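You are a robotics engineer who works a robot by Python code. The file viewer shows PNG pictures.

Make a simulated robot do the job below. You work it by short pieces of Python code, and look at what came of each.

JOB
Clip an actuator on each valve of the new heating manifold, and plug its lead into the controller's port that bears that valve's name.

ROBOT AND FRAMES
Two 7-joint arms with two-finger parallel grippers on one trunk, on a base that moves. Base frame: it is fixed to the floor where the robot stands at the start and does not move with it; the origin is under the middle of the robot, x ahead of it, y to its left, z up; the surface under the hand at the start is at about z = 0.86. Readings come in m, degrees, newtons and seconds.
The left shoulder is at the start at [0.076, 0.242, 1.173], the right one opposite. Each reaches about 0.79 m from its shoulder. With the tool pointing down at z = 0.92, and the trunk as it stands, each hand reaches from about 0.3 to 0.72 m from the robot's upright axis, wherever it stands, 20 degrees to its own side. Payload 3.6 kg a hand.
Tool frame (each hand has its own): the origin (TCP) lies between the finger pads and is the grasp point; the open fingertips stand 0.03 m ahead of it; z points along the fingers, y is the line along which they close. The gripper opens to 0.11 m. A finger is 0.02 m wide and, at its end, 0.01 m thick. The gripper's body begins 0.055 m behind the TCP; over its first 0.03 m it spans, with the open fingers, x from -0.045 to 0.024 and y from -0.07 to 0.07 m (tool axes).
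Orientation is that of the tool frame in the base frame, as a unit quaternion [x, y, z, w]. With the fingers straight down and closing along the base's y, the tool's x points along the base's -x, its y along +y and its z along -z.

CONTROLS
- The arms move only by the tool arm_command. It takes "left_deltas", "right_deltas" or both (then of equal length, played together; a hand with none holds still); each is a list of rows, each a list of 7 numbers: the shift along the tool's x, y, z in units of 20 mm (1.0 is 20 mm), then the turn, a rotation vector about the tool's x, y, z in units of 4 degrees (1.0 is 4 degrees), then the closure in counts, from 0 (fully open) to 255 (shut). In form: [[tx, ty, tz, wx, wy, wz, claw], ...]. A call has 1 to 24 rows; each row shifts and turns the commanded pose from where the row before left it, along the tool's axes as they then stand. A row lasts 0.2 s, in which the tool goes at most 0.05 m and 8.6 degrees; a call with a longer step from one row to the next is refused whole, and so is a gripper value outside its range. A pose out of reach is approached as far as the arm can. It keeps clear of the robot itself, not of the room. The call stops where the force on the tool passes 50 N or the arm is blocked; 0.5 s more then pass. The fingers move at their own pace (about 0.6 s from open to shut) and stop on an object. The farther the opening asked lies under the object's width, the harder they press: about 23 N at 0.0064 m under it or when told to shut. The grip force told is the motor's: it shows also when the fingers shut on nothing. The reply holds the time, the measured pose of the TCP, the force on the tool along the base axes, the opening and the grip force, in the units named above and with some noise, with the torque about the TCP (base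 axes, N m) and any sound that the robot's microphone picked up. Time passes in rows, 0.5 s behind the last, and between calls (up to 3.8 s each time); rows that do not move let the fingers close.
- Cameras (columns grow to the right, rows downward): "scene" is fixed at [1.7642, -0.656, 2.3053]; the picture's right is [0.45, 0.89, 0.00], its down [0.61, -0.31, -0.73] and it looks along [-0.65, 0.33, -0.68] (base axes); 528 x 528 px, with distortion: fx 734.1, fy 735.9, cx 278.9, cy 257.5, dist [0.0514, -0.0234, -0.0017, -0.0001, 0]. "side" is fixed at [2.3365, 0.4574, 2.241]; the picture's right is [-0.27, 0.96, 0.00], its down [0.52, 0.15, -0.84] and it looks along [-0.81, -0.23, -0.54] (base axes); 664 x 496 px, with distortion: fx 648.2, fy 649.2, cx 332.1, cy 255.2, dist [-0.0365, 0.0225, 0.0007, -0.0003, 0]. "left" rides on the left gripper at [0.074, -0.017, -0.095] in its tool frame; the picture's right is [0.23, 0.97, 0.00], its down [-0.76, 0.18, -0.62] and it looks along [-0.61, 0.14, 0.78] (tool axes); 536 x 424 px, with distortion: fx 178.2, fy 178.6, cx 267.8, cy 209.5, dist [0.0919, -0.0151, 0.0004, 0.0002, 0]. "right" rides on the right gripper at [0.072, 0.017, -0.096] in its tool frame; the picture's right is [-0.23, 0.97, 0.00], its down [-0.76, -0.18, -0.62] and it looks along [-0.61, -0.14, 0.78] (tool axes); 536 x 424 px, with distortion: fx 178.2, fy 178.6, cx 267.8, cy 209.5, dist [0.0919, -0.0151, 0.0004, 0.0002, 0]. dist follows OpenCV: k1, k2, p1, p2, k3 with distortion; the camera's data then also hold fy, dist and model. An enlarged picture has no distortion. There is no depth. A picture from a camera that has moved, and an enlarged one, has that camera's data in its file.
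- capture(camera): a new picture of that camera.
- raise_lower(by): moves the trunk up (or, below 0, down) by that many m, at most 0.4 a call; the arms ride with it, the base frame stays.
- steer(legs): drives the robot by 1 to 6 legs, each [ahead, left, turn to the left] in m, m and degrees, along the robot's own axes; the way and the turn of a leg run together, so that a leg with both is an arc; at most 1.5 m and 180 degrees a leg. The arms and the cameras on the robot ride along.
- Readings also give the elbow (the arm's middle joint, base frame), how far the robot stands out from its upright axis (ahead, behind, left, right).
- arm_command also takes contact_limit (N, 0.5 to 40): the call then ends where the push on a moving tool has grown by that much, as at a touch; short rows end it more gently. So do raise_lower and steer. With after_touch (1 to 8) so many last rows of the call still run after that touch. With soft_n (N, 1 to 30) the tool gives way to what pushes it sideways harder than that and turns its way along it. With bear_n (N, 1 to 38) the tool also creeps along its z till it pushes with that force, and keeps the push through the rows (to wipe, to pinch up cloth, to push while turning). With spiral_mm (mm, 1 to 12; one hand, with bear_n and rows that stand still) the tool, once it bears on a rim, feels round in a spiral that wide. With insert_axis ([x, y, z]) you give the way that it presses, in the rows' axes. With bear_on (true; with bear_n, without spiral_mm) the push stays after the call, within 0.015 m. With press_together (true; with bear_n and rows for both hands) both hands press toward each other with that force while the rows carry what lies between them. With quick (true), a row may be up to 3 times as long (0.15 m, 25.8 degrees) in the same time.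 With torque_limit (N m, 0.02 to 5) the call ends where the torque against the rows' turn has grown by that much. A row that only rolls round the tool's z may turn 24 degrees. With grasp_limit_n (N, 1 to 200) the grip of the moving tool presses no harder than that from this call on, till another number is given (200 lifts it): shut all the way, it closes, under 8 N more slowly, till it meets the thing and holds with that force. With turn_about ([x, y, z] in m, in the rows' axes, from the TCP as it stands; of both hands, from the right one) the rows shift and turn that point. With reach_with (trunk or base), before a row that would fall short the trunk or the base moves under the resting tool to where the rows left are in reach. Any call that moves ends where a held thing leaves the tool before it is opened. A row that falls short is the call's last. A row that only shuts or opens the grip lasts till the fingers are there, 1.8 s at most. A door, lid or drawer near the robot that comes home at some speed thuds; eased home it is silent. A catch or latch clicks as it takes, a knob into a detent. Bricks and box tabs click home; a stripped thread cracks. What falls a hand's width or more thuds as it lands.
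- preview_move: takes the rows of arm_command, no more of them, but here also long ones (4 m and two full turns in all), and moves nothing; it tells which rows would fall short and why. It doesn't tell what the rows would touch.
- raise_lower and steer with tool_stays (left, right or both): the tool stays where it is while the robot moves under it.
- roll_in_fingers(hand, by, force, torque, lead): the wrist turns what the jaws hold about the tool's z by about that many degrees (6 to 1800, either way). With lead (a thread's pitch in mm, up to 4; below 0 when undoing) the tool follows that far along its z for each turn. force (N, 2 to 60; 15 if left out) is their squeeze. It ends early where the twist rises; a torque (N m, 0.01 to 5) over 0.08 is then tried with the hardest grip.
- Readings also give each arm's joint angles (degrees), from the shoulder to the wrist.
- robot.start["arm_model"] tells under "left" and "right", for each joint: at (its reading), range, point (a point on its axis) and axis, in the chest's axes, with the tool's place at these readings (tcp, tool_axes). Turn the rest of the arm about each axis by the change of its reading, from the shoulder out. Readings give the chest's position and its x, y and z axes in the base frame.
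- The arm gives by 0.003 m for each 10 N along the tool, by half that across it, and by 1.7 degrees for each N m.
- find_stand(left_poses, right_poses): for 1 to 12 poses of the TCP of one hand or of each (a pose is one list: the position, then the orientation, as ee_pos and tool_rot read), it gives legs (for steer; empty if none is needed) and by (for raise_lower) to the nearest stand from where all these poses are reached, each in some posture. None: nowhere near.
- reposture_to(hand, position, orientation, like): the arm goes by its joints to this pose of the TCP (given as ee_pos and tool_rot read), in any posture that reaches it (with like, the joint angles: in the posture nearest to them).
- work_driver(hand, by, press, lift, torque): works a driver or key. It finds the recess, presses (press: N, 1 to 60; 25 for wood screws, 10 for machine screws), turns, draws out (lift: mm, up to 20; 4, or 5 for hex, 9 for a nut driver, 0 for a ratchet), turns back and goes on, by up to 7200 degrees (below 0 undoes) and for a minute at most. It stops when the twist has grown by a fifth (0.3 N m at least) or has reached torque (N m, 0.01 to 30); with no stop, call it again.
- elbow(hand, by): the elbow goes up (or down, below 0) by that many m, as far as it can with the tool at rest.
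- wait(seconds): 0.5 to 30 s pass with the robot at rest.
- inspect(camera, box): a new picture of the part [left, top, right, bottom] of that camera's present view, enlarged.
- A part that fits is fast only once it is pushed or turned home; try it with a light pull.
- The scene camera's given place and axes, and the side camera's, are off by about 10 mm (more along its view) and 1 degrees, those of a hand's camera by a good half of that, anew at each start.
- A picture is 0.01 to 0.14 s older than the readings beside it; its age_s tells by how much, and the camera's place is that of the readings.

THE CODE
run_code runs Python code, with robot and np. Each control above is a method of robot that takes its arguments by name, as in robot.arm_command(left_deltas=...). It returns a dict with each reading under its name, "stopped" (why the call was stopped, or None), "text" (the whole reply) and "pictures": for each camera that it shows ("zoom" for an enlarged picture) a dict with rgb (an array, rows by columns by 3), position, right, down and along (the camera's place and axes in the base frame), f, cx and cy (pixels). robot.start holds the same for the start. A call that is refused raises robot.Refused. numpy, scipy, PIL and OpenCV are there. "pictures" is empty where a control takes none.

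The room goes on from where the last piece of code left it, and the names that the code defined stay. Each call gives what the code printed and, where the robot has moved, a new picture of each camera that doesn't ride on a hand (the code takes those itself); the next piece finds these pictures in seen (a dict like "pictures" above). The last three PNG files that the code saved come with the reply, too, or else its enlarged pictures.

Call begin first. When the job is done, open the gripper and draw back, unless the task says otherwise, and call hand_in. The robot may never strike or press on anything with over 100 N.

Request:
begin()

```text
The code runs in /workdir/runs/start0.
clock: 0.0
left_ee_pos: [0.4392, 0.1542, 1.2013]
left_tool_rot: [-0.001, 1.0, -0.001, 0.003]
left_wrist_force: [0.5, 0.2, -0.1]
left_torque: [-0.01, 0.0, 0.01]
left_width: 0.11
left_finger_force: 0.0
left_joint angles: [137.1, 35.6, -99.0, 100.0, 163.9, -121.0, 105.9]
left_elbow: [0.2942, 0.3993, 1.3364]
right_ee_pos: [0.4288, -0.2253, 1.1858]
right_tool_rot: [0.0, 1.0, 0.0, 0.0]
right_wrist_force: [0.1, 0.9, -0.7]
right_torque: [-0.01, 0.0, -0.03]
right_width: 0.11
right_finger_force: 0.0
right_joint angles: [131.8, 48.3, -93.6, 106.7, -109.8, 130.1, -166.1]
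right_elbow: [0.2697, -0.4516, 1.2963]
trunk travel left (down, up): [-0.289, 0.474]
robot x, y, heading: [-0.0016, 0.0013, -0.2]
stands out: [0.493, 0.27, 0.467, 0.521]
chest position: [0.0572, 0.0001, 1.1754]
chest axes: [[0.9875, 0.0, -0.1576], [0.0, 1.0, 0.0], [0.1576, 0.0, 0.9875]]
at 0 s; pictures: scene, side
```

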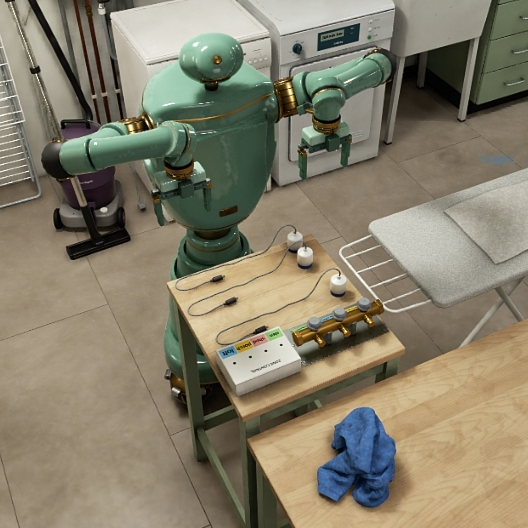

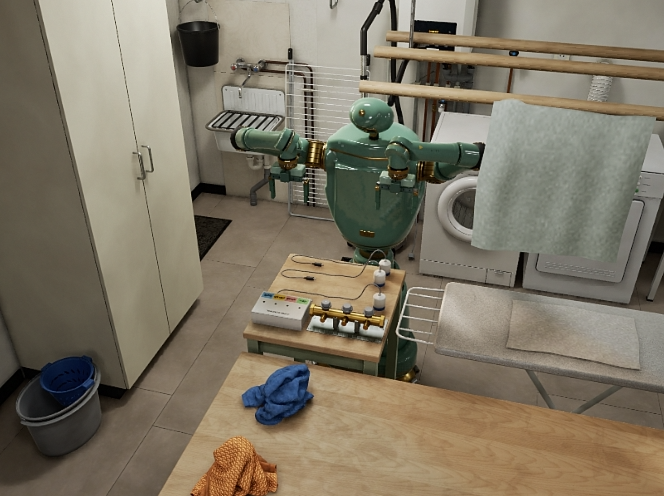

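```python
from PIL import Image
import cv2
def save(p,name,scale=1):
    im=Image.fromarray(np.asarray(p['rgb']).astype(np.uint8))
    if scale!=1: im=im.resize((int(im.width*scale),int(im.height*scale)),Image.LANCZOS)
    im.save(name)
r=robot.inspect(camera='scene',box=[160,210,420,430]); z=r['pictures']['zoom']; save(z,'z1.png'); print({k:v for k,v in z.items() if k!='rgb'}, z['rgb'].shape)
r=robot.capture(camera='left'); L0=r['pictures']['left']; save(L0,'l.png',2)
print({k:v for k,v in L0.items() if k!='rgb'})
r=robot.capture(camera='right'); R0=r['pictures']['right']; save(R0,'r.png',2)
print(r['text'])
print(robot.start.keys())
```

```text
{'position': array([ 1.7642, -0.656 ,  2.3053]), 'right': array([0.4518, 0.8921, 0.    ]), 'down': array([ 0.6074, -0.3076, -0.7324]), 'along': array([-0.6534,  0.3309, -0.6809]), 'f': 1493.7, 'cx': 241.4, 'cy': 137.3, 'age_s': 0.091} (528, 528, 3)
{'position': array([0.366 , 0.1368, 1.2964]), 'right': array([-0.2307,  0.9731, -0.0036]), 'down': array([0.7576, 0.1819, 0.6269]), 'along': array([ 0.6107,  0.1419, -0.7791]), 'f': 178.2, 'cx': 267.8, 'cy': 209.5, 'fy': 178.6, 'dist': array([ 0.0919, -0.0151,  0.0004,  0.0002,  0.    ]), 'model': 'radial', 'age_s': 0.05}
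taken
dict_keys(['stopped', 'text', 'clock', 'left_ee_pos', 'left_tool_rot', 'left_wrist_force', 'left_torque', 'left_width', 'left_finger_force', 'left_joint angles', 'left_elbow', 'right_ee_pos', 'right_tool_rot', 'right_wrist_force', 'right_torque', 'right_width', 'right_finger_force', 'right_joint angles', 'right_elbow', 'trunk travel left (down, up)', 'robot x, y, heading', 'stands out', 'chest position', 'chest axes', 'pictures', 'arm_model'])
at 0 s; pictures: z1.png, l.png, r.png
```

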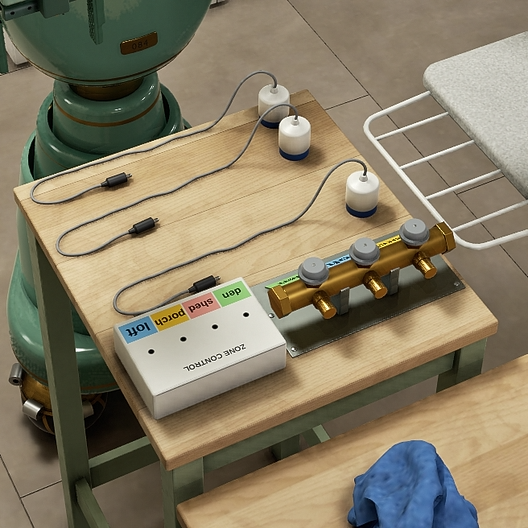

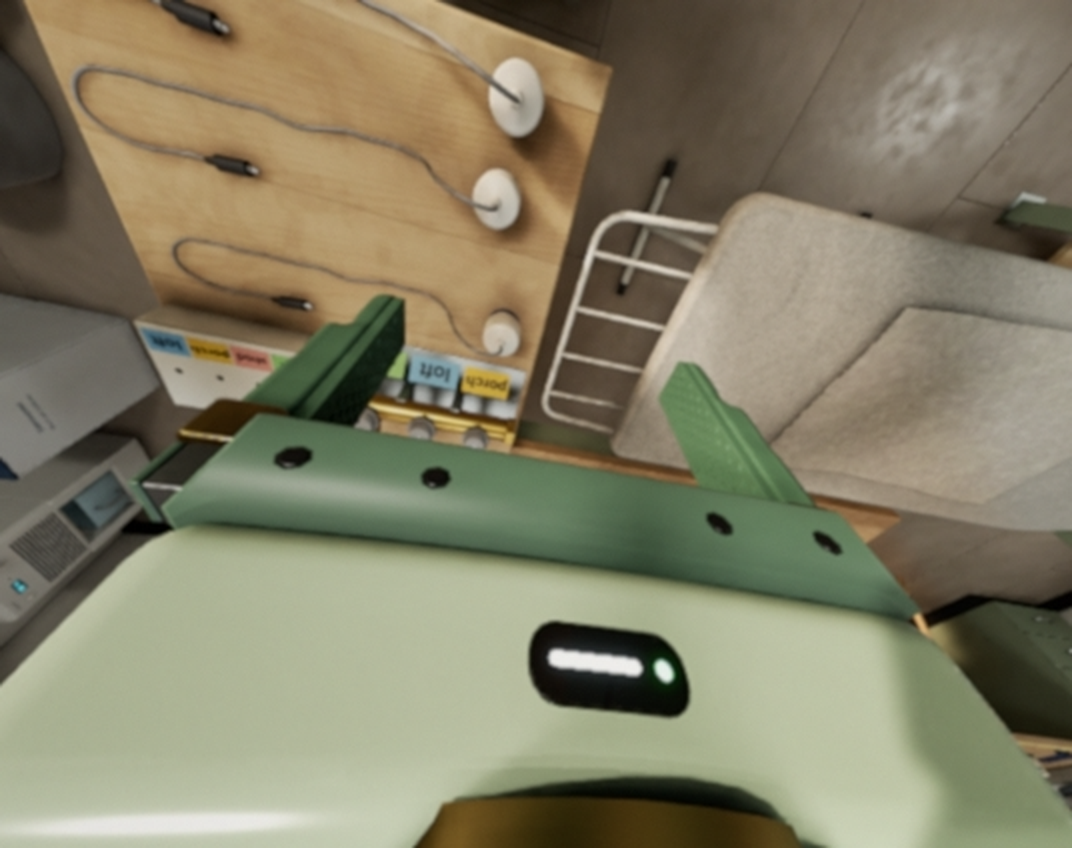

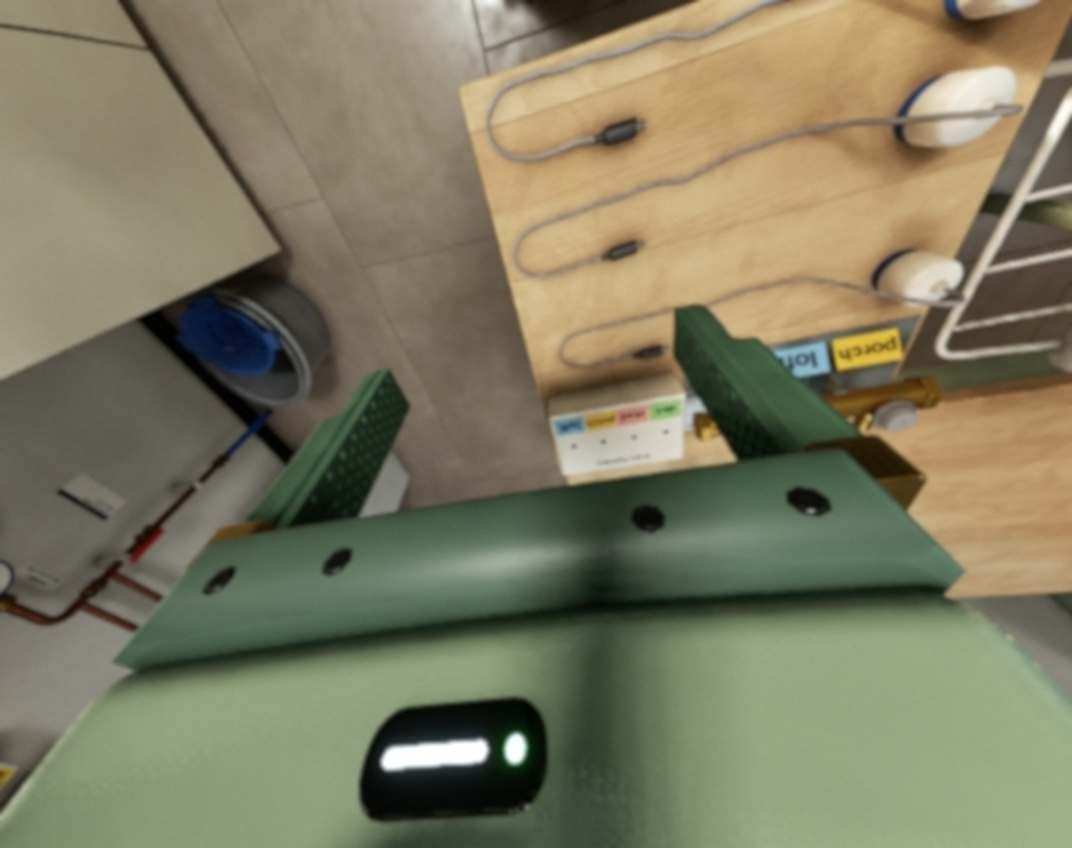

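```python
def zoom(cam,box,name=None,scale=1):
    r=robot.inspect(camera=cam,box=box); z=r['pictures']['zoom']
    if name: save(z,name,scale)
    return z
z1=zoom('scene',[280,270,390,380],'z1.png',2)
z2=zoom('side',[290,245,410,345],'z2.png',1.6)
z3=zoom('scene',[200,290,310,400],'z3.png',2)
print(z2['rgb'].shape)
```

```text
(498, 664, 3)
at 0 s; pictures: z1.png, z2.png, z3.png
```

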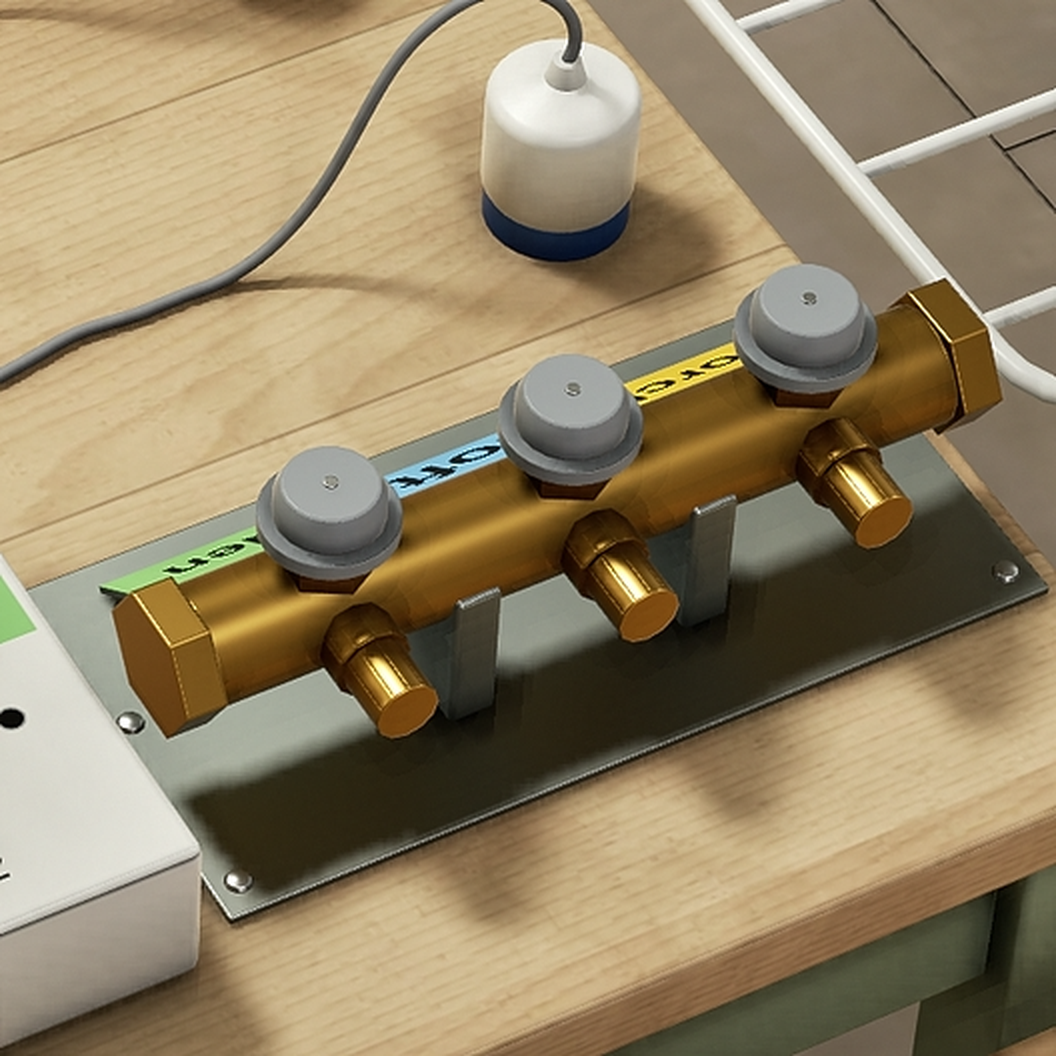

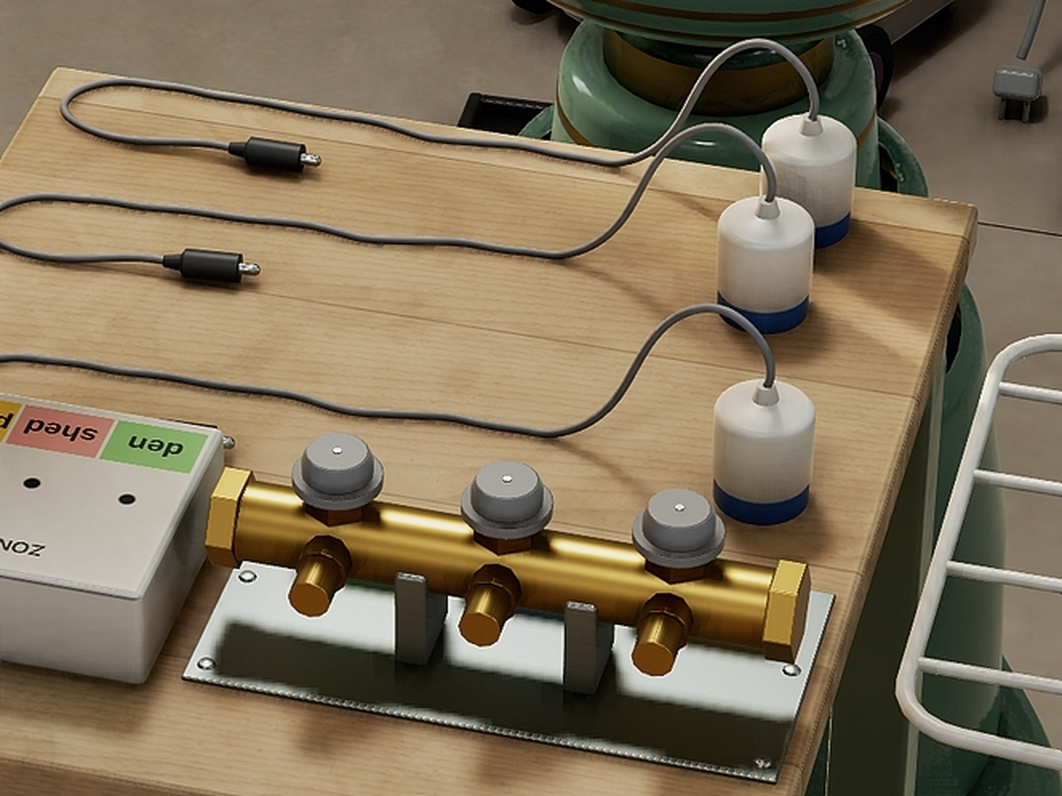

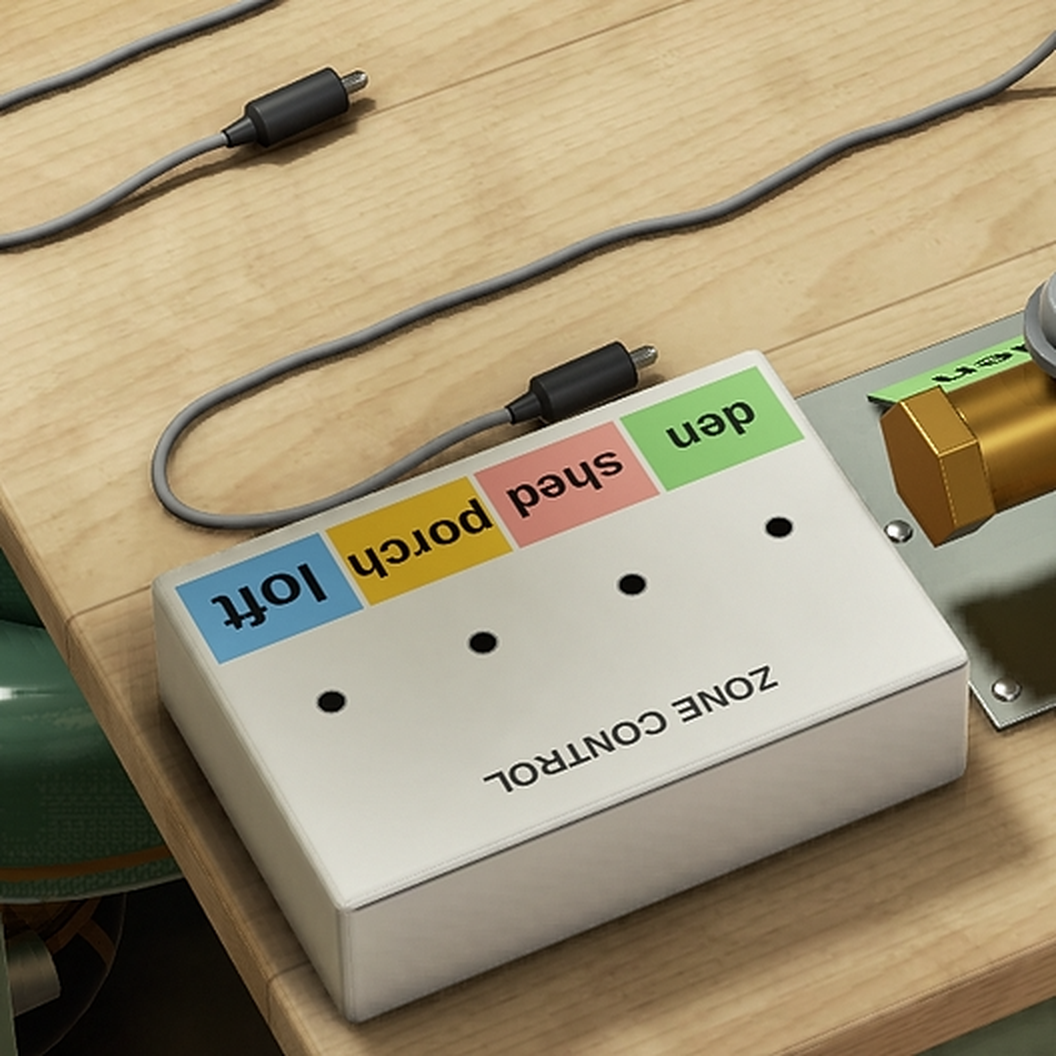

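```python
from scipy.spatial.transform import Rotation as Rot
np.set_printoptions(precision=4,suppress=True)
def ray(p,u,v):
    fx=p['f']; fy=p.get('fy',fx)
    if 'dist' in p and p['dist'] is not None:
        K=np.array([[fx,0,p['cx']],[0,fy,p['cy']],[0,0,1.]])
        xy=cv2.undistortPointsIter(np.array([[[u,v]]],float),K,np.array(p['dist'],float),None,None,(3,100,1e-9))[0,0]
    else: xy=((u-p['cx'])/fx,(v-p['cy'])/fy)
    d=np.array(p['right'])*xy[0]+np.array(p['down'])*xy[1]+np.array(p['along'])
    return np.array(p['position'],float), d/np.linalg.norm(d)
def onz(p,u,v,z):
    o,d=ray(p,u,v); return o+d*(z-o[2])/d[2]
def tri(*rays):
    A=np.zeros((3,3));b=np.zeros(3)
    for o,d in rays:
        M=np.eye(3)-np.outer(d,d);A+=M;b+=M@o
    X=np.linalg.solve(A,b)
    return X,[round(float(np.linalg.norm(np.cross(X-o,d))),4) for o,d in rays]
def proj(p,X):
    X=np.atleast_2d(X)-np.array(p['position'])
    Xc=np.stack([X@np.array(p['right']),X@np.array(p['down']),X@np.array(p['along'])],1)
    fx=p['f']; fy=p.get('fy',fx)
    K=np.array([[fx,0,p['cx']],[0,fy,p['cy']],[0,0,1.]])
    d=np.array(p['dist'],float) if 'dist' in p else np.zeros(5)
    return cv2.projectPoints(Xc,np.zeros(3),np.zeros(3),K,d)[0][:,0]
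for n,a,b in [('den',(330,482),(337,451)),('loft',(572,389),(506,479)),('porch',(809,298),(680,508)),('act3 top',(567,62),(768,387))]:
    print(n,tri(ray(z1,a[0]/2,a[1]/2),ray(z2,b[0]/1.6,b[1]/1.6)))
for n,a,b in [('port den',(778,527),(127,499)),('port shed',(631,584),(32,483)),('plug2 tip',(366,78),(260,268))]:
    print(n,tri(ray(z3,a[0]/2,a[1]/2),ray(z2,b[0]/1.6,b[1]/1.6)))
z4=zoom('scene',[165,220,325,320],'z1.png',2)
z5=zoom('side',[240,245,350,340],'z2.png',1.6)
z6=zoom('left',[150,130,290,240],'z3.png',2)
```

```text
den (array([ 0.712 , -0.0249,  0.9604]), [0.0026, 0.0026])
loft (array([0.7123, 0.0468, 0.961 ]), [0.0027, 0.0027])
porch (array([0.7119, 0.1192, 0.9609]), [0.0029, 0.0029])
act3 top (array([0.576 , 0.1272, 0.9263]), [0.0034, 0.0034])
port den (array([ 0.7118, -0.1169,  0.9162]), [0.0027, 0.0027])
port shed (array([ 0.7117, -0.1589,  0.9159]), [0.0026, 0.0026])
plug2 tip (array([ 0.4816, -0.1298,  0.876 ]), [0.0033, 0.0033])
at 0 s; pictures: z1.png, z2.png, z3.png
```

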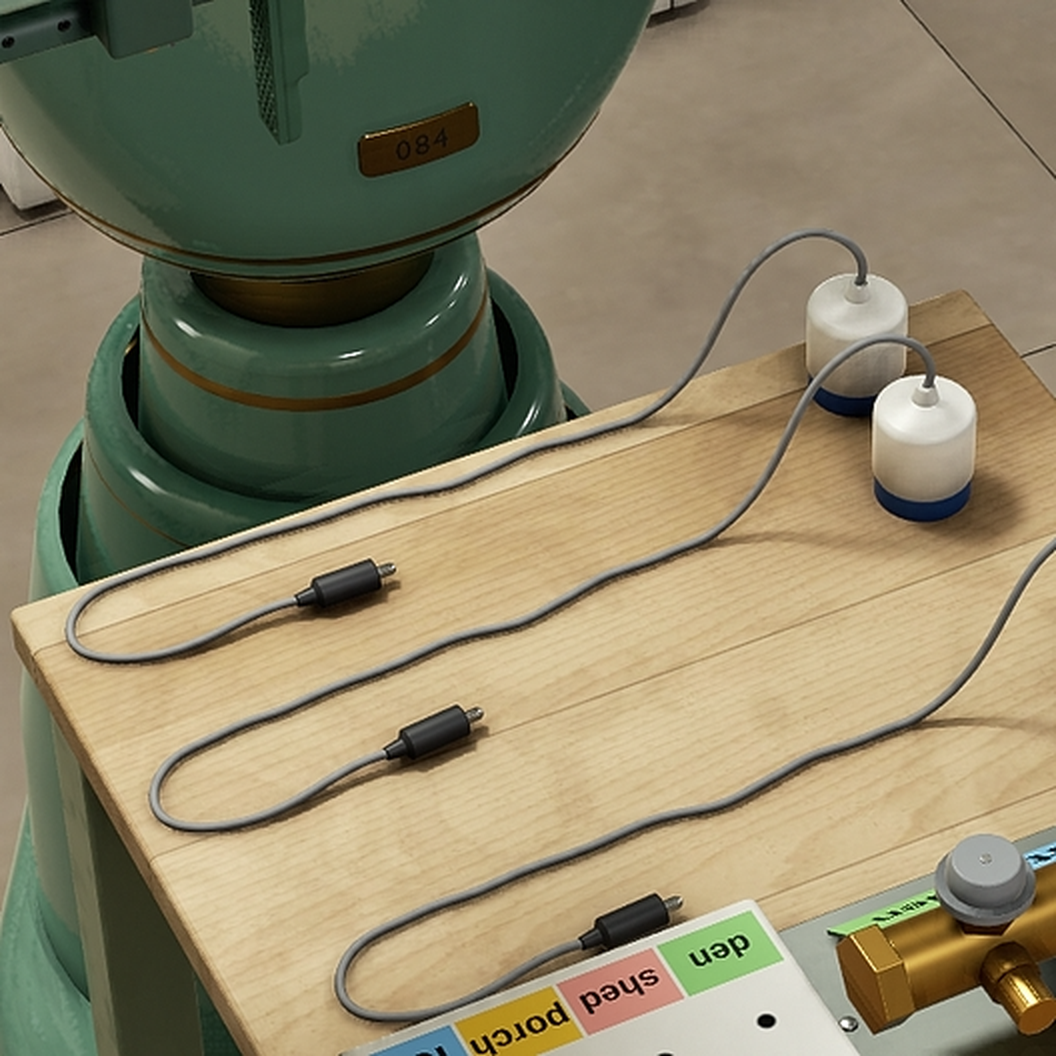

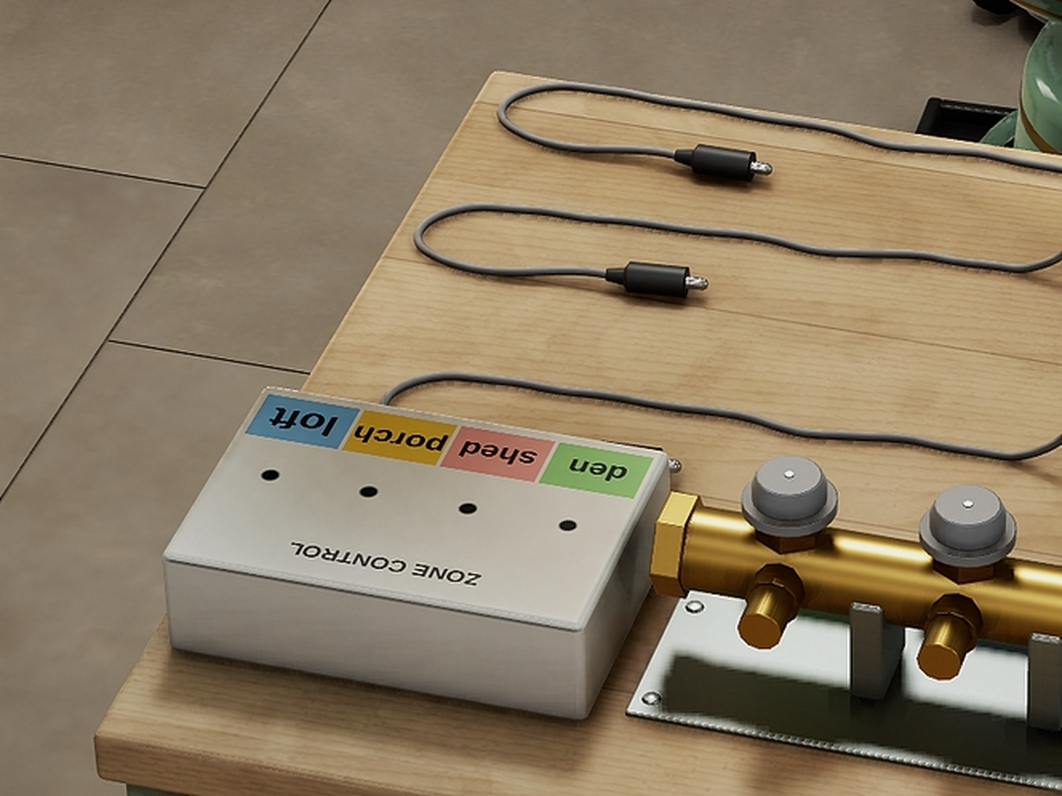

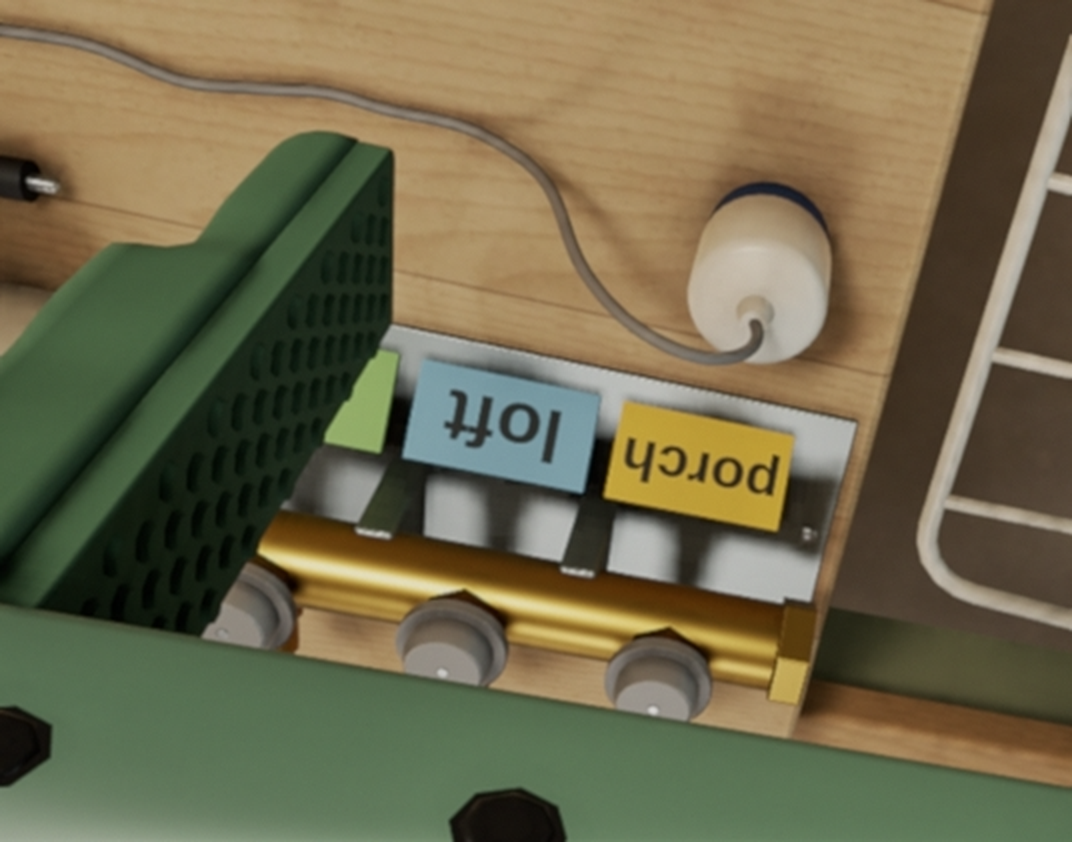

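```python
print(robot.start['arm_model'])
def RM(z,y):
    z=np.array(z,float);z/=np.linalg.norm(z);y=np.array(y,float);y-=z*(y@z);y/=np.linalg.norm(y)
    return np.stack([np.cross(y,z),y,z],1)
def pose(p,R): return [float(a) for a in list(p)+list(Rot.from_matrix(R).as_quat())]
for nm,R in [('close y',RM([0,0,-1],[0,1,0])),('close x+',RM([0,0,-1],[1,0,0])),('close x-',RM([0,0,-1],[-1,0,0])),('tilt30',RM([0.5,0,-0.866],[0,1,0]))]:
    P=[pose(p,R) for p in [(0.71,-0.025,0.98),(0.71,0.119,0.98),(0.71,-0.025,1.04),(0.576,0.127,0.9),(0.36,0.11,0.9)]]
    r=robot.find_stand(left_poses=P); print(nm,r['text'])
for n,a,b in [('act1',(864,282),(813,120)),('act2',(928,388),(770,201))]:
    print(n,tri(ray(z4,a[0]/2,a[1]/2),ray(z2,b[0]/1.6,b[1]/1.6)))
for n,a,b in [('plug1 tip',(396,567),(773,168)),('plug1 back',(297,600),(675,156)),('plug2 tip',(483,712),(708,284)),('plug2 back',(386,754),(607,274)),('plug3 tip',(683,901),(681,466)),('corner',(12,611),(495,71))]:
    print(n,tri(ray(z4,a[0]/2,a[1]/2),ray(z5,b[0]/1.6,b[1]/1.6)))
```

```text
{'left': {'at': [137.06, 35.55, -99.03, 99.96, 163.86, -120.98, 105.92], 'range': [[-66.0, 170.0], [-23.0, 147.0], [-147.0, 147.0], [2.0, 144.0], [-164.0, 164.0], [-164.0, 164.0], [-172.0, 172.0]], 'point': [[0.0193, 0.1737, 0.0002], [0.0193, 0.2418, 0.0002], [0.0712, 0.2962, 0.056], [0.2069, 0.3997, 0.1952], [0.2625, 0.3302, 0.2329], [0.3413, 0.1555, 0.2733], [0.3502, 0.1554, 0.219]], 'axis': [[0.0, -1.0, 0.0], [-0.7324, 0.0, 0.6809], [-0.5539, -0.5815, -0.5959], [0.6612, 0.1276, -0.7392], [-0.4025, 0.8919, -0.206], [-0.9037, 0.2356, 0.3576], [-0.1625, 0.0023, 0.9867]], 'slides': [False, False, False, False, False, False, False], 'tcp': [0.3722, 0.1551, 0.0858], 'tool_axes': [[-0.9867, -0.0038, -0.1625], [-0.0034, 1.0, -0.0029], [0.1625, -0.0023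, -0.9867]]}, 'right': {'at': [131.83, 48.29, -93.62, 106.67, -109.78, 130.08, -166.12], 'range': [[-66.0, 170.0], [-23.0, 147.0], [-147.0, 147.0], [2.0, 144.0], [-164.0, 164.0], [-164.0, 164.0], [-172.0, 172.0]], 'point': [[0.0193, -0.1736, 0.0002], [0.0193, -0.2417, 0.0002], [0.0657, -0.3115, 0.0418], [0.1913, -0.4552, 0.1518], [0.2498, -0.3922, 0.196], [0.334, -0.2257, 0.2555], [0.3426, -0.2257, 0.2012]], 'axis': [[0.0, -1.0, 0.0], [0.6673, 0.0, -0.7448], [0.4955, -0.7465, 0.444], [-0.6308, 0.0421, 0.7748], [0.4298, 0.8503, 0.3038], [-0.1265, 0.8405, -0.5269], [0.1574, -0.0003, -0.9875]], 'slides': [False, False, False, False, False, False, False], 'tcp': [0.3639, -0.2257, 0.0679], 'tool_axes': [[-0.9875, -0.0001, -0.1574], [-0.0001, 1.0, -0.0003], [0.1574, -0.0003, -0.9875]]}}
close y legs: [[0.0, -0.075, 0.0], [0.0, 0.0, -60.0]]
by: 0.1
close x+ legs: [[0.0, -0.075, 0.0], [0.0, 0.0, -60.0]]
by: 0.1
close x- legs: [[0.0, -0.075, 0.0], [0.0, 0.0, -60.0]]
by: 0.1
tilt30 legs: [[0.0, -0.15, 0.0], [0.0, 0.0, -30.0]]
by: 0.1
act1 (array([0.371 , 0.1043, 0.9302]), [0.0024, 0.0024])
act2 (array([0.4401, 0.0985, 0.9281]), [0.0035, 0.0035])
plug1 tip (array([ 0.3887, -0.1274,  0.8766]), [0.0032, 0.0032])
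plug1 back (array([ 0.3891, -0.1729,  0.8763]), [0.0021, 0.0021])
plug2 tip (array([ 0.4817, -0.1295,  0.8754]), [0.003, 0.003])
plug2 back (array([ 0.4854, -0.1745,  0.875 ]), [0.0027, 0.0027])
plug3 tip (array([ 0.6109, -0.102 ,  0.8752]), [0.0031, 0.0031])
corner (array([ 0.3317, -0.279 ,  0.8672]), [0.0026, 0.0026])
at 0 s; pictures: scene, side
```

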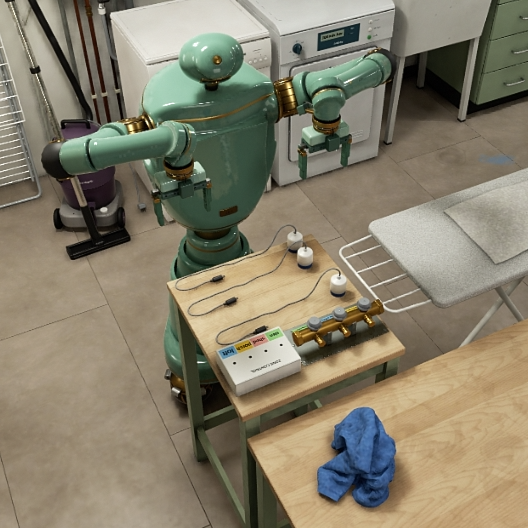

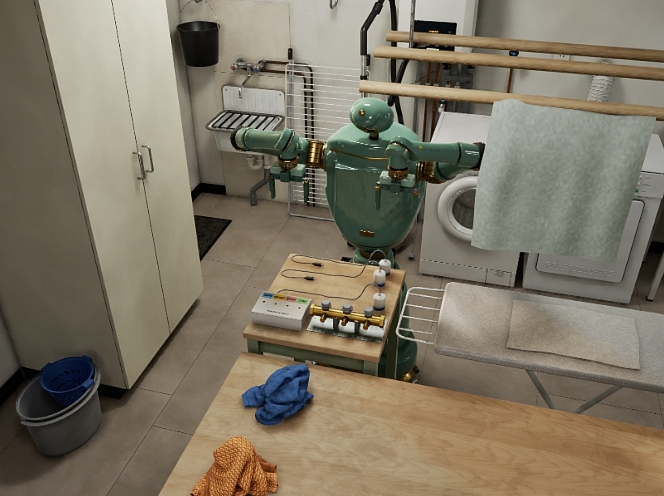

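```python
S0=robot.start['pictures']['side']; C0=robot.start['pictures']['scene']
print('cupboard',onz(S0,200,295,0),onz(S0,128,388,0))
print('dryer',onz(C0,275,187,0),onz(C0,378,158,0),'vacuum',onz(C0,130,240,0),onz(C0,68,258,0))
print('iron rack',tri(ray(C0,340,250),ray(S0,412,288)))
print('table corners',[onz(C0,*a,0.867) for a in [(167,283),(313,234),(406,347),(243,417)]])
zoom('scene',[140,230,330,470],'z1.png',1.6)
zoom('side',[330,200,470,400],'z2.png',1.6)
AM=robot.start['arm_model']
def fk(hand,q,chest):
    m=AM[hand]; cp,cR=chest
    R=np.eye(3);t=np.zeros(3);pts=[];axs=[]
    for i in range(7):
        p=R@np.array(m['point'][i])+t; a=R@np.array(m['axis'][i]); a/=np.linalg.norm(a)
        pts.append(cR@p+cp);axs.append(cR@a)
        Ri=Rot.from_rotvec(a*np.radians(q[i]-m['at'][i])).as_matrix()
        R=Ri@R; t=Ri@(t-p)+p
    return cR@(R@np.array(m['tcp'])+t)+cp, cR@R@np.array(m['tool_axes']).T, np.array(pts),np.array(axs)
def chest_of(r): return np.array(r['chest position']),np.array(r['chest axes']).T
def ik(hand,p,R,q0,chest,it=150,margin=4):
    q=np.array(q0,float);rg=np.array(AM[hand]['range'])
    for k in range(it):
        P,Rm,pts,axs=fk(hand,q,chest)
        e=np.r_[np.array(p)-P,0.2*Rot.from_matrix(R@Rm.T).as_rotvec()]
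        if np.linalg.norm(e)<2e-4: break
        J=np.r_[np.cross(axs,P-pts).T,0.2*axs.T]
        dq=J.T@np.linalg.solve(J@J.T+1e-4*np.eye(6),e)
        dq=np.degrees(dq); dq*=min(1,10/np.abs(dq).max())
        q=np.clip(q+dq,rg[:,0]+margin,rg[:,1]-margin)
    return q,np.linalg.norm(e),pts[3]
ch=chest_of(robot.start)
for h in ['left','right']: print(fk(h,robot.start[h+'_joint angles'],ch)[:2])
```

```text
cupboard [-0.3752 -1.1077  0.    ] [ 0.4137 -1.1145  0.    ]
dryer [-0.9303  0.6861  0.    ] [-0.9066  1.2945  0.    ] vacuum [-0.8733 -0.1084  0.    ] [-0.8816 -0.4009  0.    ]
iron rack (array([0.4332, 0.2175, 0.8685]), [0.0031, 0.0031])
table corners [array([ 0.3364, -0.2804,  0.867 ]), array([0.3384, 0.1799, 0.867 ]), array([0.8272, 0.1804, 0.867 ]), array([ 0.8321, -0.2777,  0.867 ])]
(array([0.438 , 0.1553, 1.2018]), array([[-1.    , -0.003 ,  0.0053],
       [-0.003 ,  1.    , -0.0028],
       [-0.0053, -0.0028, -1.    ]]))
(array([ 0.4272, -0.2256,  1.1849]), array([[-1.    ,  0.    , -0.0005],
       [ 0.0001,  1.    , -0.0005],
       [ 0.0005, -0.0005, -1.    ]]))
at 0 s; pictures: z1.png, z2.png
```

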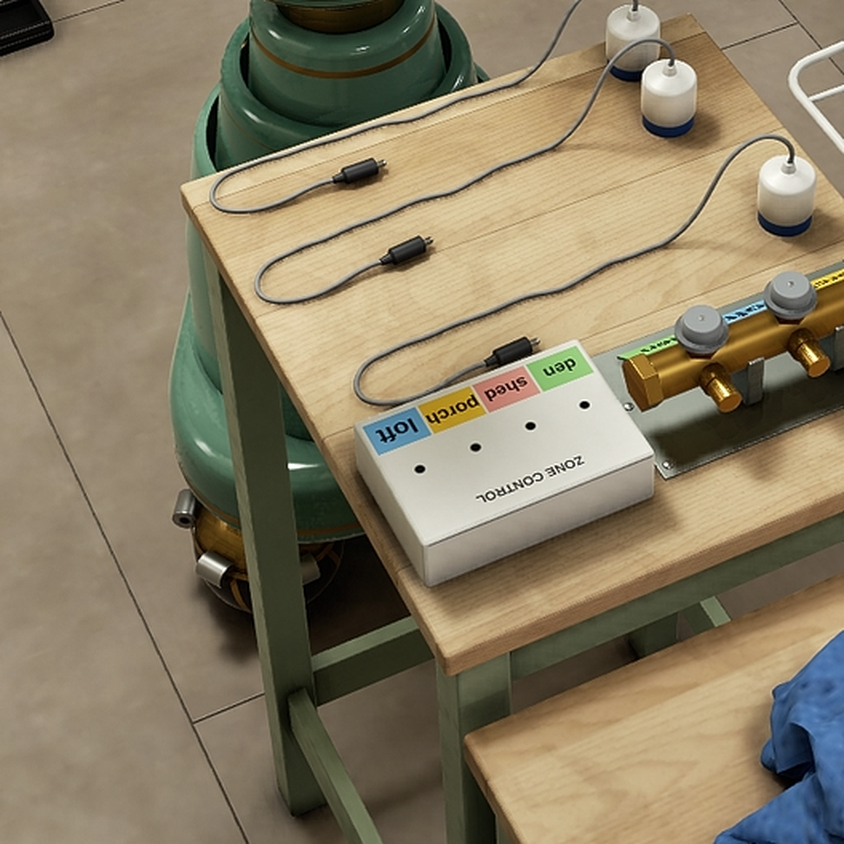

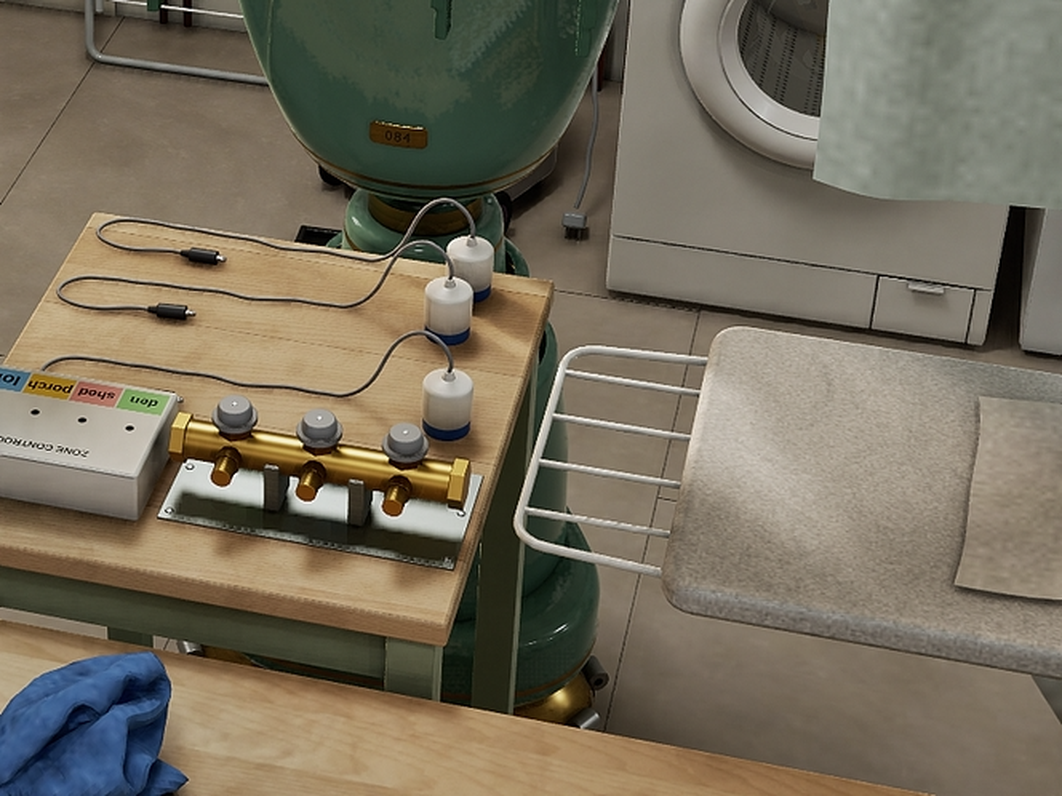

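```python
def chest_at(hd,dx=0,dy=0,dz=0):
    Rz=Rot.from_euler('z',hd,degrees=True).as_matrix()
    return Rz@ch[0]+np.array([dx,dy,dz]),Rz@ch[1]
def Rdown(yaw): return Rot.from_euler('z',yaw,degrees=True).as_matrix()@RM([0,0,-1],[0,1,0])
def path_ik(hand,q,chest,poses,n=8):
    out=[]
    p0,R0,_,_=fk(hand,q,chest)
    for p,R in poses:
        rv=Rot.from_matrix(R@R0.T).as_rotvec()
        for s in np.linspace(0,1,n+1)[1:]:
            q,e,el=ik(hand,p0+(np.array(p)-p0)*s,Rot.from_rotvec(rv*s).as_matrix()@R0,q,chest)
        out.append((q.copy(),e,el));p0,R0=np.array(p),R
    return out
pts=[(0.576,0.127,1.05),(0.576,0.127,0.9),(0.71,-0.025,1.04),(0.71,-0.025,0.97),(0.44,0.1,0.9),(0.71,0.047,0.97),(0.37,0.104,0.9),(0.71,0.119,0.97)]
for hd in [-30,-40]:
  for yaw in [-90,90]:
    print(hd,yaw)
    for p,(q,e,el) in zip(pts,path_ik('left',robot.start['left_joint angles'],chest_at(hd),[(p,Rdown(yaw)) for p in pts])):
        print('  ',p,q.round(0),round(e,4),el.round(2))
```

```text
-30 -90
   (0.576, 0.127, 1.05) [ 107.   75.  -87.  109.  139. -124.   18.] 0.0 [0.43 0.37 1.19]
   (0.576, 0.127, 0.9) [ 87.  74. -91. 108. 111. -94.   3.] 0.0 [0.43 0.37 1.15]
   (0.71, -0.025, 1.04) [ 104.   35.  -88.   54.  131. -119.   -1.] 0.0001 [0.5  0.17 1.2 ]
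   (0.71, -0.025, 0.97) [  97.   36.  -88.   55.  123. -109.   -6.] 0.0001 [0.5  0.17 1.16]
   (0.44, 0.1, 0.9) [ 87.  77. -97. 137. 104. -95.  30.] 0.0 [0.42 0.38 1.15]
   (0.71, 0.047, 0.97) [  97.   48.  -88.   65.  123. -109.   -8.] 0.0 [0.49 0.24 1.16]
   (0.37, 0.104, 0.9) [  86.   79. -100.  140.   98.  -97.   43.] 0.0739 [0.41 0.39 1.15]
   (0.71, 0.119, 0.97) [  97.   58.  -89.   70.  124. -108.  -13.] 0.0 [0.48 0.29 1.17]
-30 90
   (0.576, 0.127, 1.05) [ 156.   65. -143.  109.  137.  -96.  168.] 0.0623 [0.41 0.36 1.28]
   (0.576, 0.127, 0.9) [ 130.   66. -143.  108.  114.  -73.  168.] 0.0307 [0.44 0.35 1.23]
   (0.71, -0.025, 1.04) [ 123.   29. -134.   54.  155.  -94.  161.] 0.0001 [0.48 0.15 1.27]
   (0.71, -0.025, 0.97) [ 116.   29. -135.   55.  149.  -85.  158.] 0.0001 [0.49 0.15 1.24]
   (0.44, 0.1, 0.9) [ 132.   68. -143.  137.   99.  -76.  168.] 0.1452 [0.44 0.35 1.23]
   (0.71, 0.047, 0.97) [ 121.   40. -137.   65.  144.  -82.  156.] 0.0 [0.49 0.21 1.25]
   (0.37, 0.104, 0.9) [ 129.   68. -143.  140.   96.  -81.  168.] 0.1796 [0.44 0.35 1.22]
   (0.71, 0.119, 0.97) [ 124.   51. -137.   70.  140.  -84.  152.] 0.0 [0.48 0.27 1.24]
-40 -90
   (0.576, 0.127, 1.05) [ 124.   93. -101.  116.  141. -129.   20.] 0.0 [0.43 0.37 1.17]
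   (0.576, 0.127, 0.9) [ 113.   92. -119.  115.  110.  -91.    1.] 0.0 [0.43 0.37 1.16]
   (0.71, -0.025, 1.04) [ 119.   54. -112.   70.  137. -107.   -2.] 0.0 [0.52 0.19 1.23]
   (0.71, -0.025, 0.97) [ 110.   55. -112.   71.  130.  -97.   -6.] 0.0001 [0.52 0.19 1.2 ]
   (0.44, 0.1, 0.9) [ 111.   97. -123.  140.  100.  -94.   28.] 0.0258 [0.41 0.38 1.15]
   (0.71, 0.047, 0.97) [ 114.   65. -114.   78.  128.  -97.  -10.] 0.0 [0.51 0.25 1.2 ]
   (0.37, 0.104, 0.9) [ 109.  104. -127.  140.   94.  -99.   38.] 0.1284 [0.37 0.4  1.15]
   (0.71, 0.119, 0.97) [ 117.   75. -116.   80.  127. -100.  -16.] 0.0 [0.48 0.3  1.19]
-40 90
   (0.576, 0.127, 1.05) [ 111.   93.  -89.  116.  141. -128.  168.] 0.1099 [0.43 0.37 1.18]
   (0.576, 0.127, 0.9) [-13. 115. -14. 115. 114. -56. 168.] 0.0002 [0.45 0.31 1.28]
   (0.71, -0.025, 1.04) [-41. 140.  23.  70. 157. -83. 158.] 0.0 [0.5  0.15 1.31]
   (0.71, -0.025, 0.97) [-49. 139.  24.  71. 152. -73. 155.] 0.0001 [0.51 0.14 1.28]
   (0.44, 0.1, 0.9) [-31. 143. -24. 140. 160.   9. 114.] 0.0645 [0.48 0.17 1.34]
   (0.71, 0.047, 0.97) [-39. 135.   9.  78. 154. -67. 145.] 0.0001 [0.5  0.18 1.3 ]
   (0.37, 0.104, 0.9) [-33. 143. -26. 140. 160.  28.  97.] 0.1287 [0.48 0.17 1.33]
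   (0.71, 0.119, 0.97) [-31. 128.   1.  80. 151. -67. 140.] 0.0 [0.48 0.23 1.3 ]
at 0 s; pictures: none, as the robot has not moved
```

```python
ST={'r':robot.start}
CLAW={'left':0,'right':0}
def upd(r): ST['r']=r; return r
def cur(h):
    r=ST['r']; return np.array(r[h+'_ee_pos'],float),Rot.from_quat(r[h+'_tool_rot']).as_matrix()
def cw(w): return float(np.clip(255*(1-w/0.11),0,255))
def brief(r,h):
    print(h,'pos',np.array(r[h+'_ee_pos']),'F',r[h+'_wrist_force'],'T',r[h+'_torque'],'w',r[h+'_width'],'gf',r[h+'_finger_force'],'q',r[h+'_joint angles'],'stopped',r['stopped'])
    extra=[l for l in r['text'].split('\n') if not l.startswith(('left_','right_','clock','trunk travel','robot x','stands out','chest '))]
    if extra: print('   >>',' | '.join(extra))
def mkrows(p0,R0,wps,claw,step=0.03,astep=6,ease=True):
    rows=[]
    for p,R in wps:
        p=np.array(p,float)
        rv=Rot.from_matrix(R0.T@R).as_rotvec()
        n=max(1,int(np.ceil(max(np.linalg.norm(p-p0)/step,np.degrees(np.linalg.norm(rv))/astep)-1e-6)))
        Rk=R0
        for k in range(n):
            t=Rk.T@(p-p0)/n
            rows.append([float(a) for a in list(t/0.02)+list(np.degrees(rv/n)/4)+[claw]])
            Rk=Rk@Rot.from_rotvec(rv/n).as_matrix()
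        p0,R0=p,R
    return rows
def run(h,rows,show=True,**kw):
    for i in range(0,len(rows),24):
        r=upd(robot.arm_command(**{h+'_deltas':rows[i:i+24]},**kw))
        if r['stopped']: break
    if show or r['stopped']: brief(r,h)
    return r
def go(h,wps,claw=None,step=0.03,astep=6,show=True,**kw):
    if claw is not None: CLAW[h]=claw
    p0,R0=cur(h)
    wps=[(p,R0 if R is None else R) for p,R in wps]
    r=run(h,mkrows(p0,R0,wps,CLAW[h],step,astep),show,**kw)
    p1,R1=cur(h)
    if show: print('   err mm',((p1-np.array(wps[-1][0]))*1000).round(1),'deg',np.degrees(Rot.from_matrix(R1@wps[-1][1].T).as_rotvec()).round(2))
    return r
def rel(h,d,**kw):
    p0,R0=cur(h); return go(h,[(p0+np.array(d),R0)],**kw)
def grip(h,claw,n=1,**kw):
    CLAW[h]=claw; return run(h,[[0,0,0,0,0,0,claw]]*n,**kw)
def prev(h,wps):
    p0,R0=cur(h); rows=mkrows(p0,R0,wps,CLAW[h],0.15,20)
    print(robot.preview_move(**{h+'_deltas':rows[:24]})['text'])
r=upd(robot.raise_lower(by=0.08)); print(r['text'])
r=upd(robot.steer(legs=[[0,0,-30]])); print(r['text'])
```

```text
clock: 1.5
left_ee_pos: [0.4399, 0.1549, 1.2813]
left_tool_rot: [-0.002, 1.0, 0.0, 0.0]
left_wrist_force: [-0.1, 0.3, -0.2]
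left_torque: [-0.02, 0.01, -0.01]
left_width: 0.11
left_finger_force: 0.0
left_joint angles: [139.0, 31.8, -109.8, 94.2, 163.9, -113.8, 94.6]
left_elbow: [0.2622, 0.3827, 1.4398]
right_ee_pos: [0.4294, -0.2267, 1.2647]
right_tool_rot: [-0.001, 1.0, 0.0, -0.002]
right_wrist_force: [1.3, -0.7, 0.7]
right_torque: [0.02, 0.05, 0.01]
right_width: 0.11
right_finger_force: 0.0
right_joint angles: [131.9, 45.5, -101.1, 101.3, -105.6, 124.7, -167.9]
right_elbow: [0.2475, -0.4425, 1.3935]
trunk travel left (down, up): [-0.369, 0.394]
robot x, y, heading: [-0.0015, 0.0013, -0.2]
stands out: [0.495, 0.27, 0.456, 0.514]
chest position: [0.0354, -0.0006, 1.2552]
chest axes: [[0.9955, 0.0, -0.0943], [0.0, 1.0, 0.0], [0.0943, 0.0, 0.9955]]
clock: 3.5
left_ee_pos: [0.4589, -0.0838, 1.2817]
left_tool_rot: [0.256, 0.967, -0.001, 0.0]
left_wrist_force: [0.5, 0.0, -0.3]
left_torque: [-0.03, 0.0, 0.01]
left_width: 0.11
left_finger_force: 0.0
left_joint angles: [139.0, 31.8, -109.8, 94.4, 163.8, -113.7, 94.6]
left_elbow: [0.4196, 0.2027, 1.4376]
right_ee_pos: [0.261, -0.4072, 1.2647]
right_tool_rot: [0.257, 0.966, 0.001, -0.002]
right_wrist_force: [0.6, 0.5, 0.1]
right_torque: [-0.02, 0.0, 0.03]
right_width: 0.11
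right_finger_force: 0.1
right_joint angles: [131.9, 45.5, -101.1, 101.4, -105.6, 124.7, -167.8]
right_elbow: [-0.0035, -0.5111, 1.393]
trunk travel left (down, up): [-0.369, 0.394]
robot x, y, heading: [-0.0022, 0.0017, -29.7]
stands out: [0.494, 0.313, 0.457, 0.514]
chest position: [0.0305, -0.0166, 1.2545]
chest axes: [[0.864, -0.4947, -0.0935], [0.4968, 0.8678, -0.0004], [0.0813, -0.0461, 0.9956]]
at 4 s; pictures: scene, side
```

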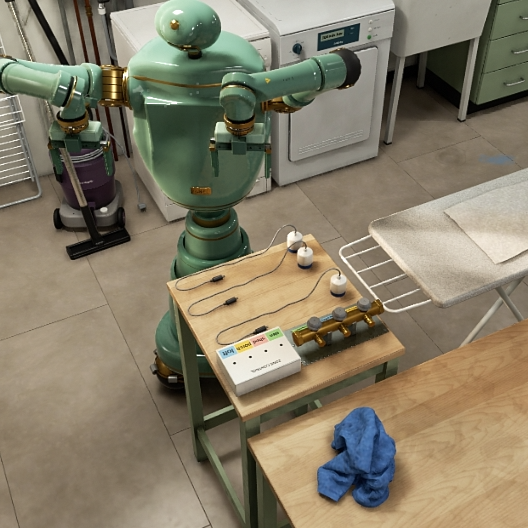

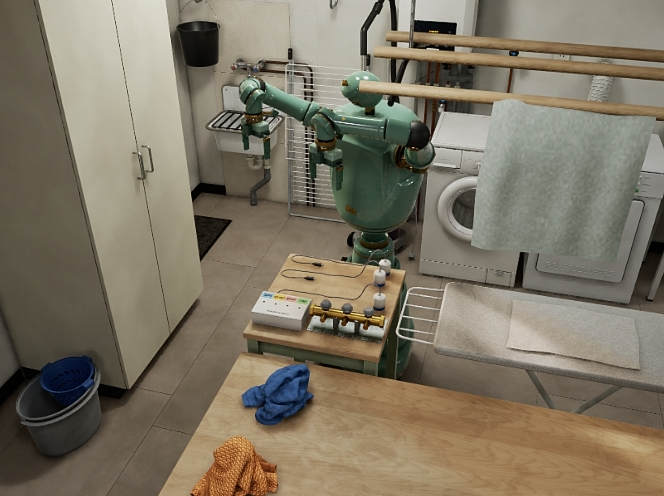

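```python
ch=chest_of(ST['r'])
for p,(q,e,el) in zip(pts,path_ik('left',ST['r']['left_joint angles'],ch,[(p,Rdown(-90)) for p in pts])):
    print('  ',p,q.round(0),round(e,4),el.round(2))
prev('left',[((0.62,-0.02,1.12),Rdown(-30))])
go('left',[((0.62,-0.02,1.12),Rdown(-30))])
VIEWS=[]
def hview(h,box,name=None,scale=2):
    r=robot.inspect(camera=h,box=box); z=r['pictures']['zoom']
    z=dict(z); z['hand']=h; z['tp'],z['tR']=cur(h)
    if name: save(z,name,scale)
    return z
r=robot.capture(camera='left'); save(r['pictures']['left'],'l.png',2); print(r.keys())
```

```text
(0.576, 0.127, 1.05) [ 100.   72.  -98.  105.  123. -104.    6.] 0.0 [0.42 0.37 1.26]
   (0.576, 0.127, 0.9) [  81.   66. -102.   96.  103.  -78.   -5.] 0.0 [0.43 0.35 1.21]
   (0.71, -0.025, 1.04) [  95.   29.  -96.   41.  127. -104.  -15.] 0.0 [0.48 0.15 1.25]
   (0.71, -0.025, 0.97) [ 88.  26. -96.  36. 122. -95. -21.] 0.0001 [0.47 0.13 1.21]
   (0.44, 0.1, 0.9) [  82.   69. -110.  125.   89.  -80.   24.] 0.0 [0.42 0.36 1.21]
   (0.71, 0.047, 0.97) [ 89.  40. -99.  51. 122. -92. -22.] 0.0 [0.48 0.21 1.22]
   (0.37, 0.104, 0.9) [  81.   69. -115.  138.   80.  -82.   39.] 0.0 [0.42 0.36 1.21]
   (0.71, 0.119, 0.97) [  91.   50. -102.   57.  122.  -90.  -26.] 0.0 [0.47 0.26 1.23]
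every row is in reach
left pos [ 0.6196 -0.0183  1.1211] F [-0.6, 0.1, 0.4] T [0.01, 0.07, 0.01] w 0.11 gf 0.1 q [113.4, 42.1, -108.7, 79.2, 137.0, -104.4, 67.1] stopped None
   >> left joints allow a turn about the tool's z of: [270.0, -120.0]
   err mm [-0.4  1.7  1.1] deg [-0.06 -0.22  0.09]
dict_keys(['stopped', 'text', 'taken', 'pictures'])
at 6 s; pictures: scene, side, l.png
```

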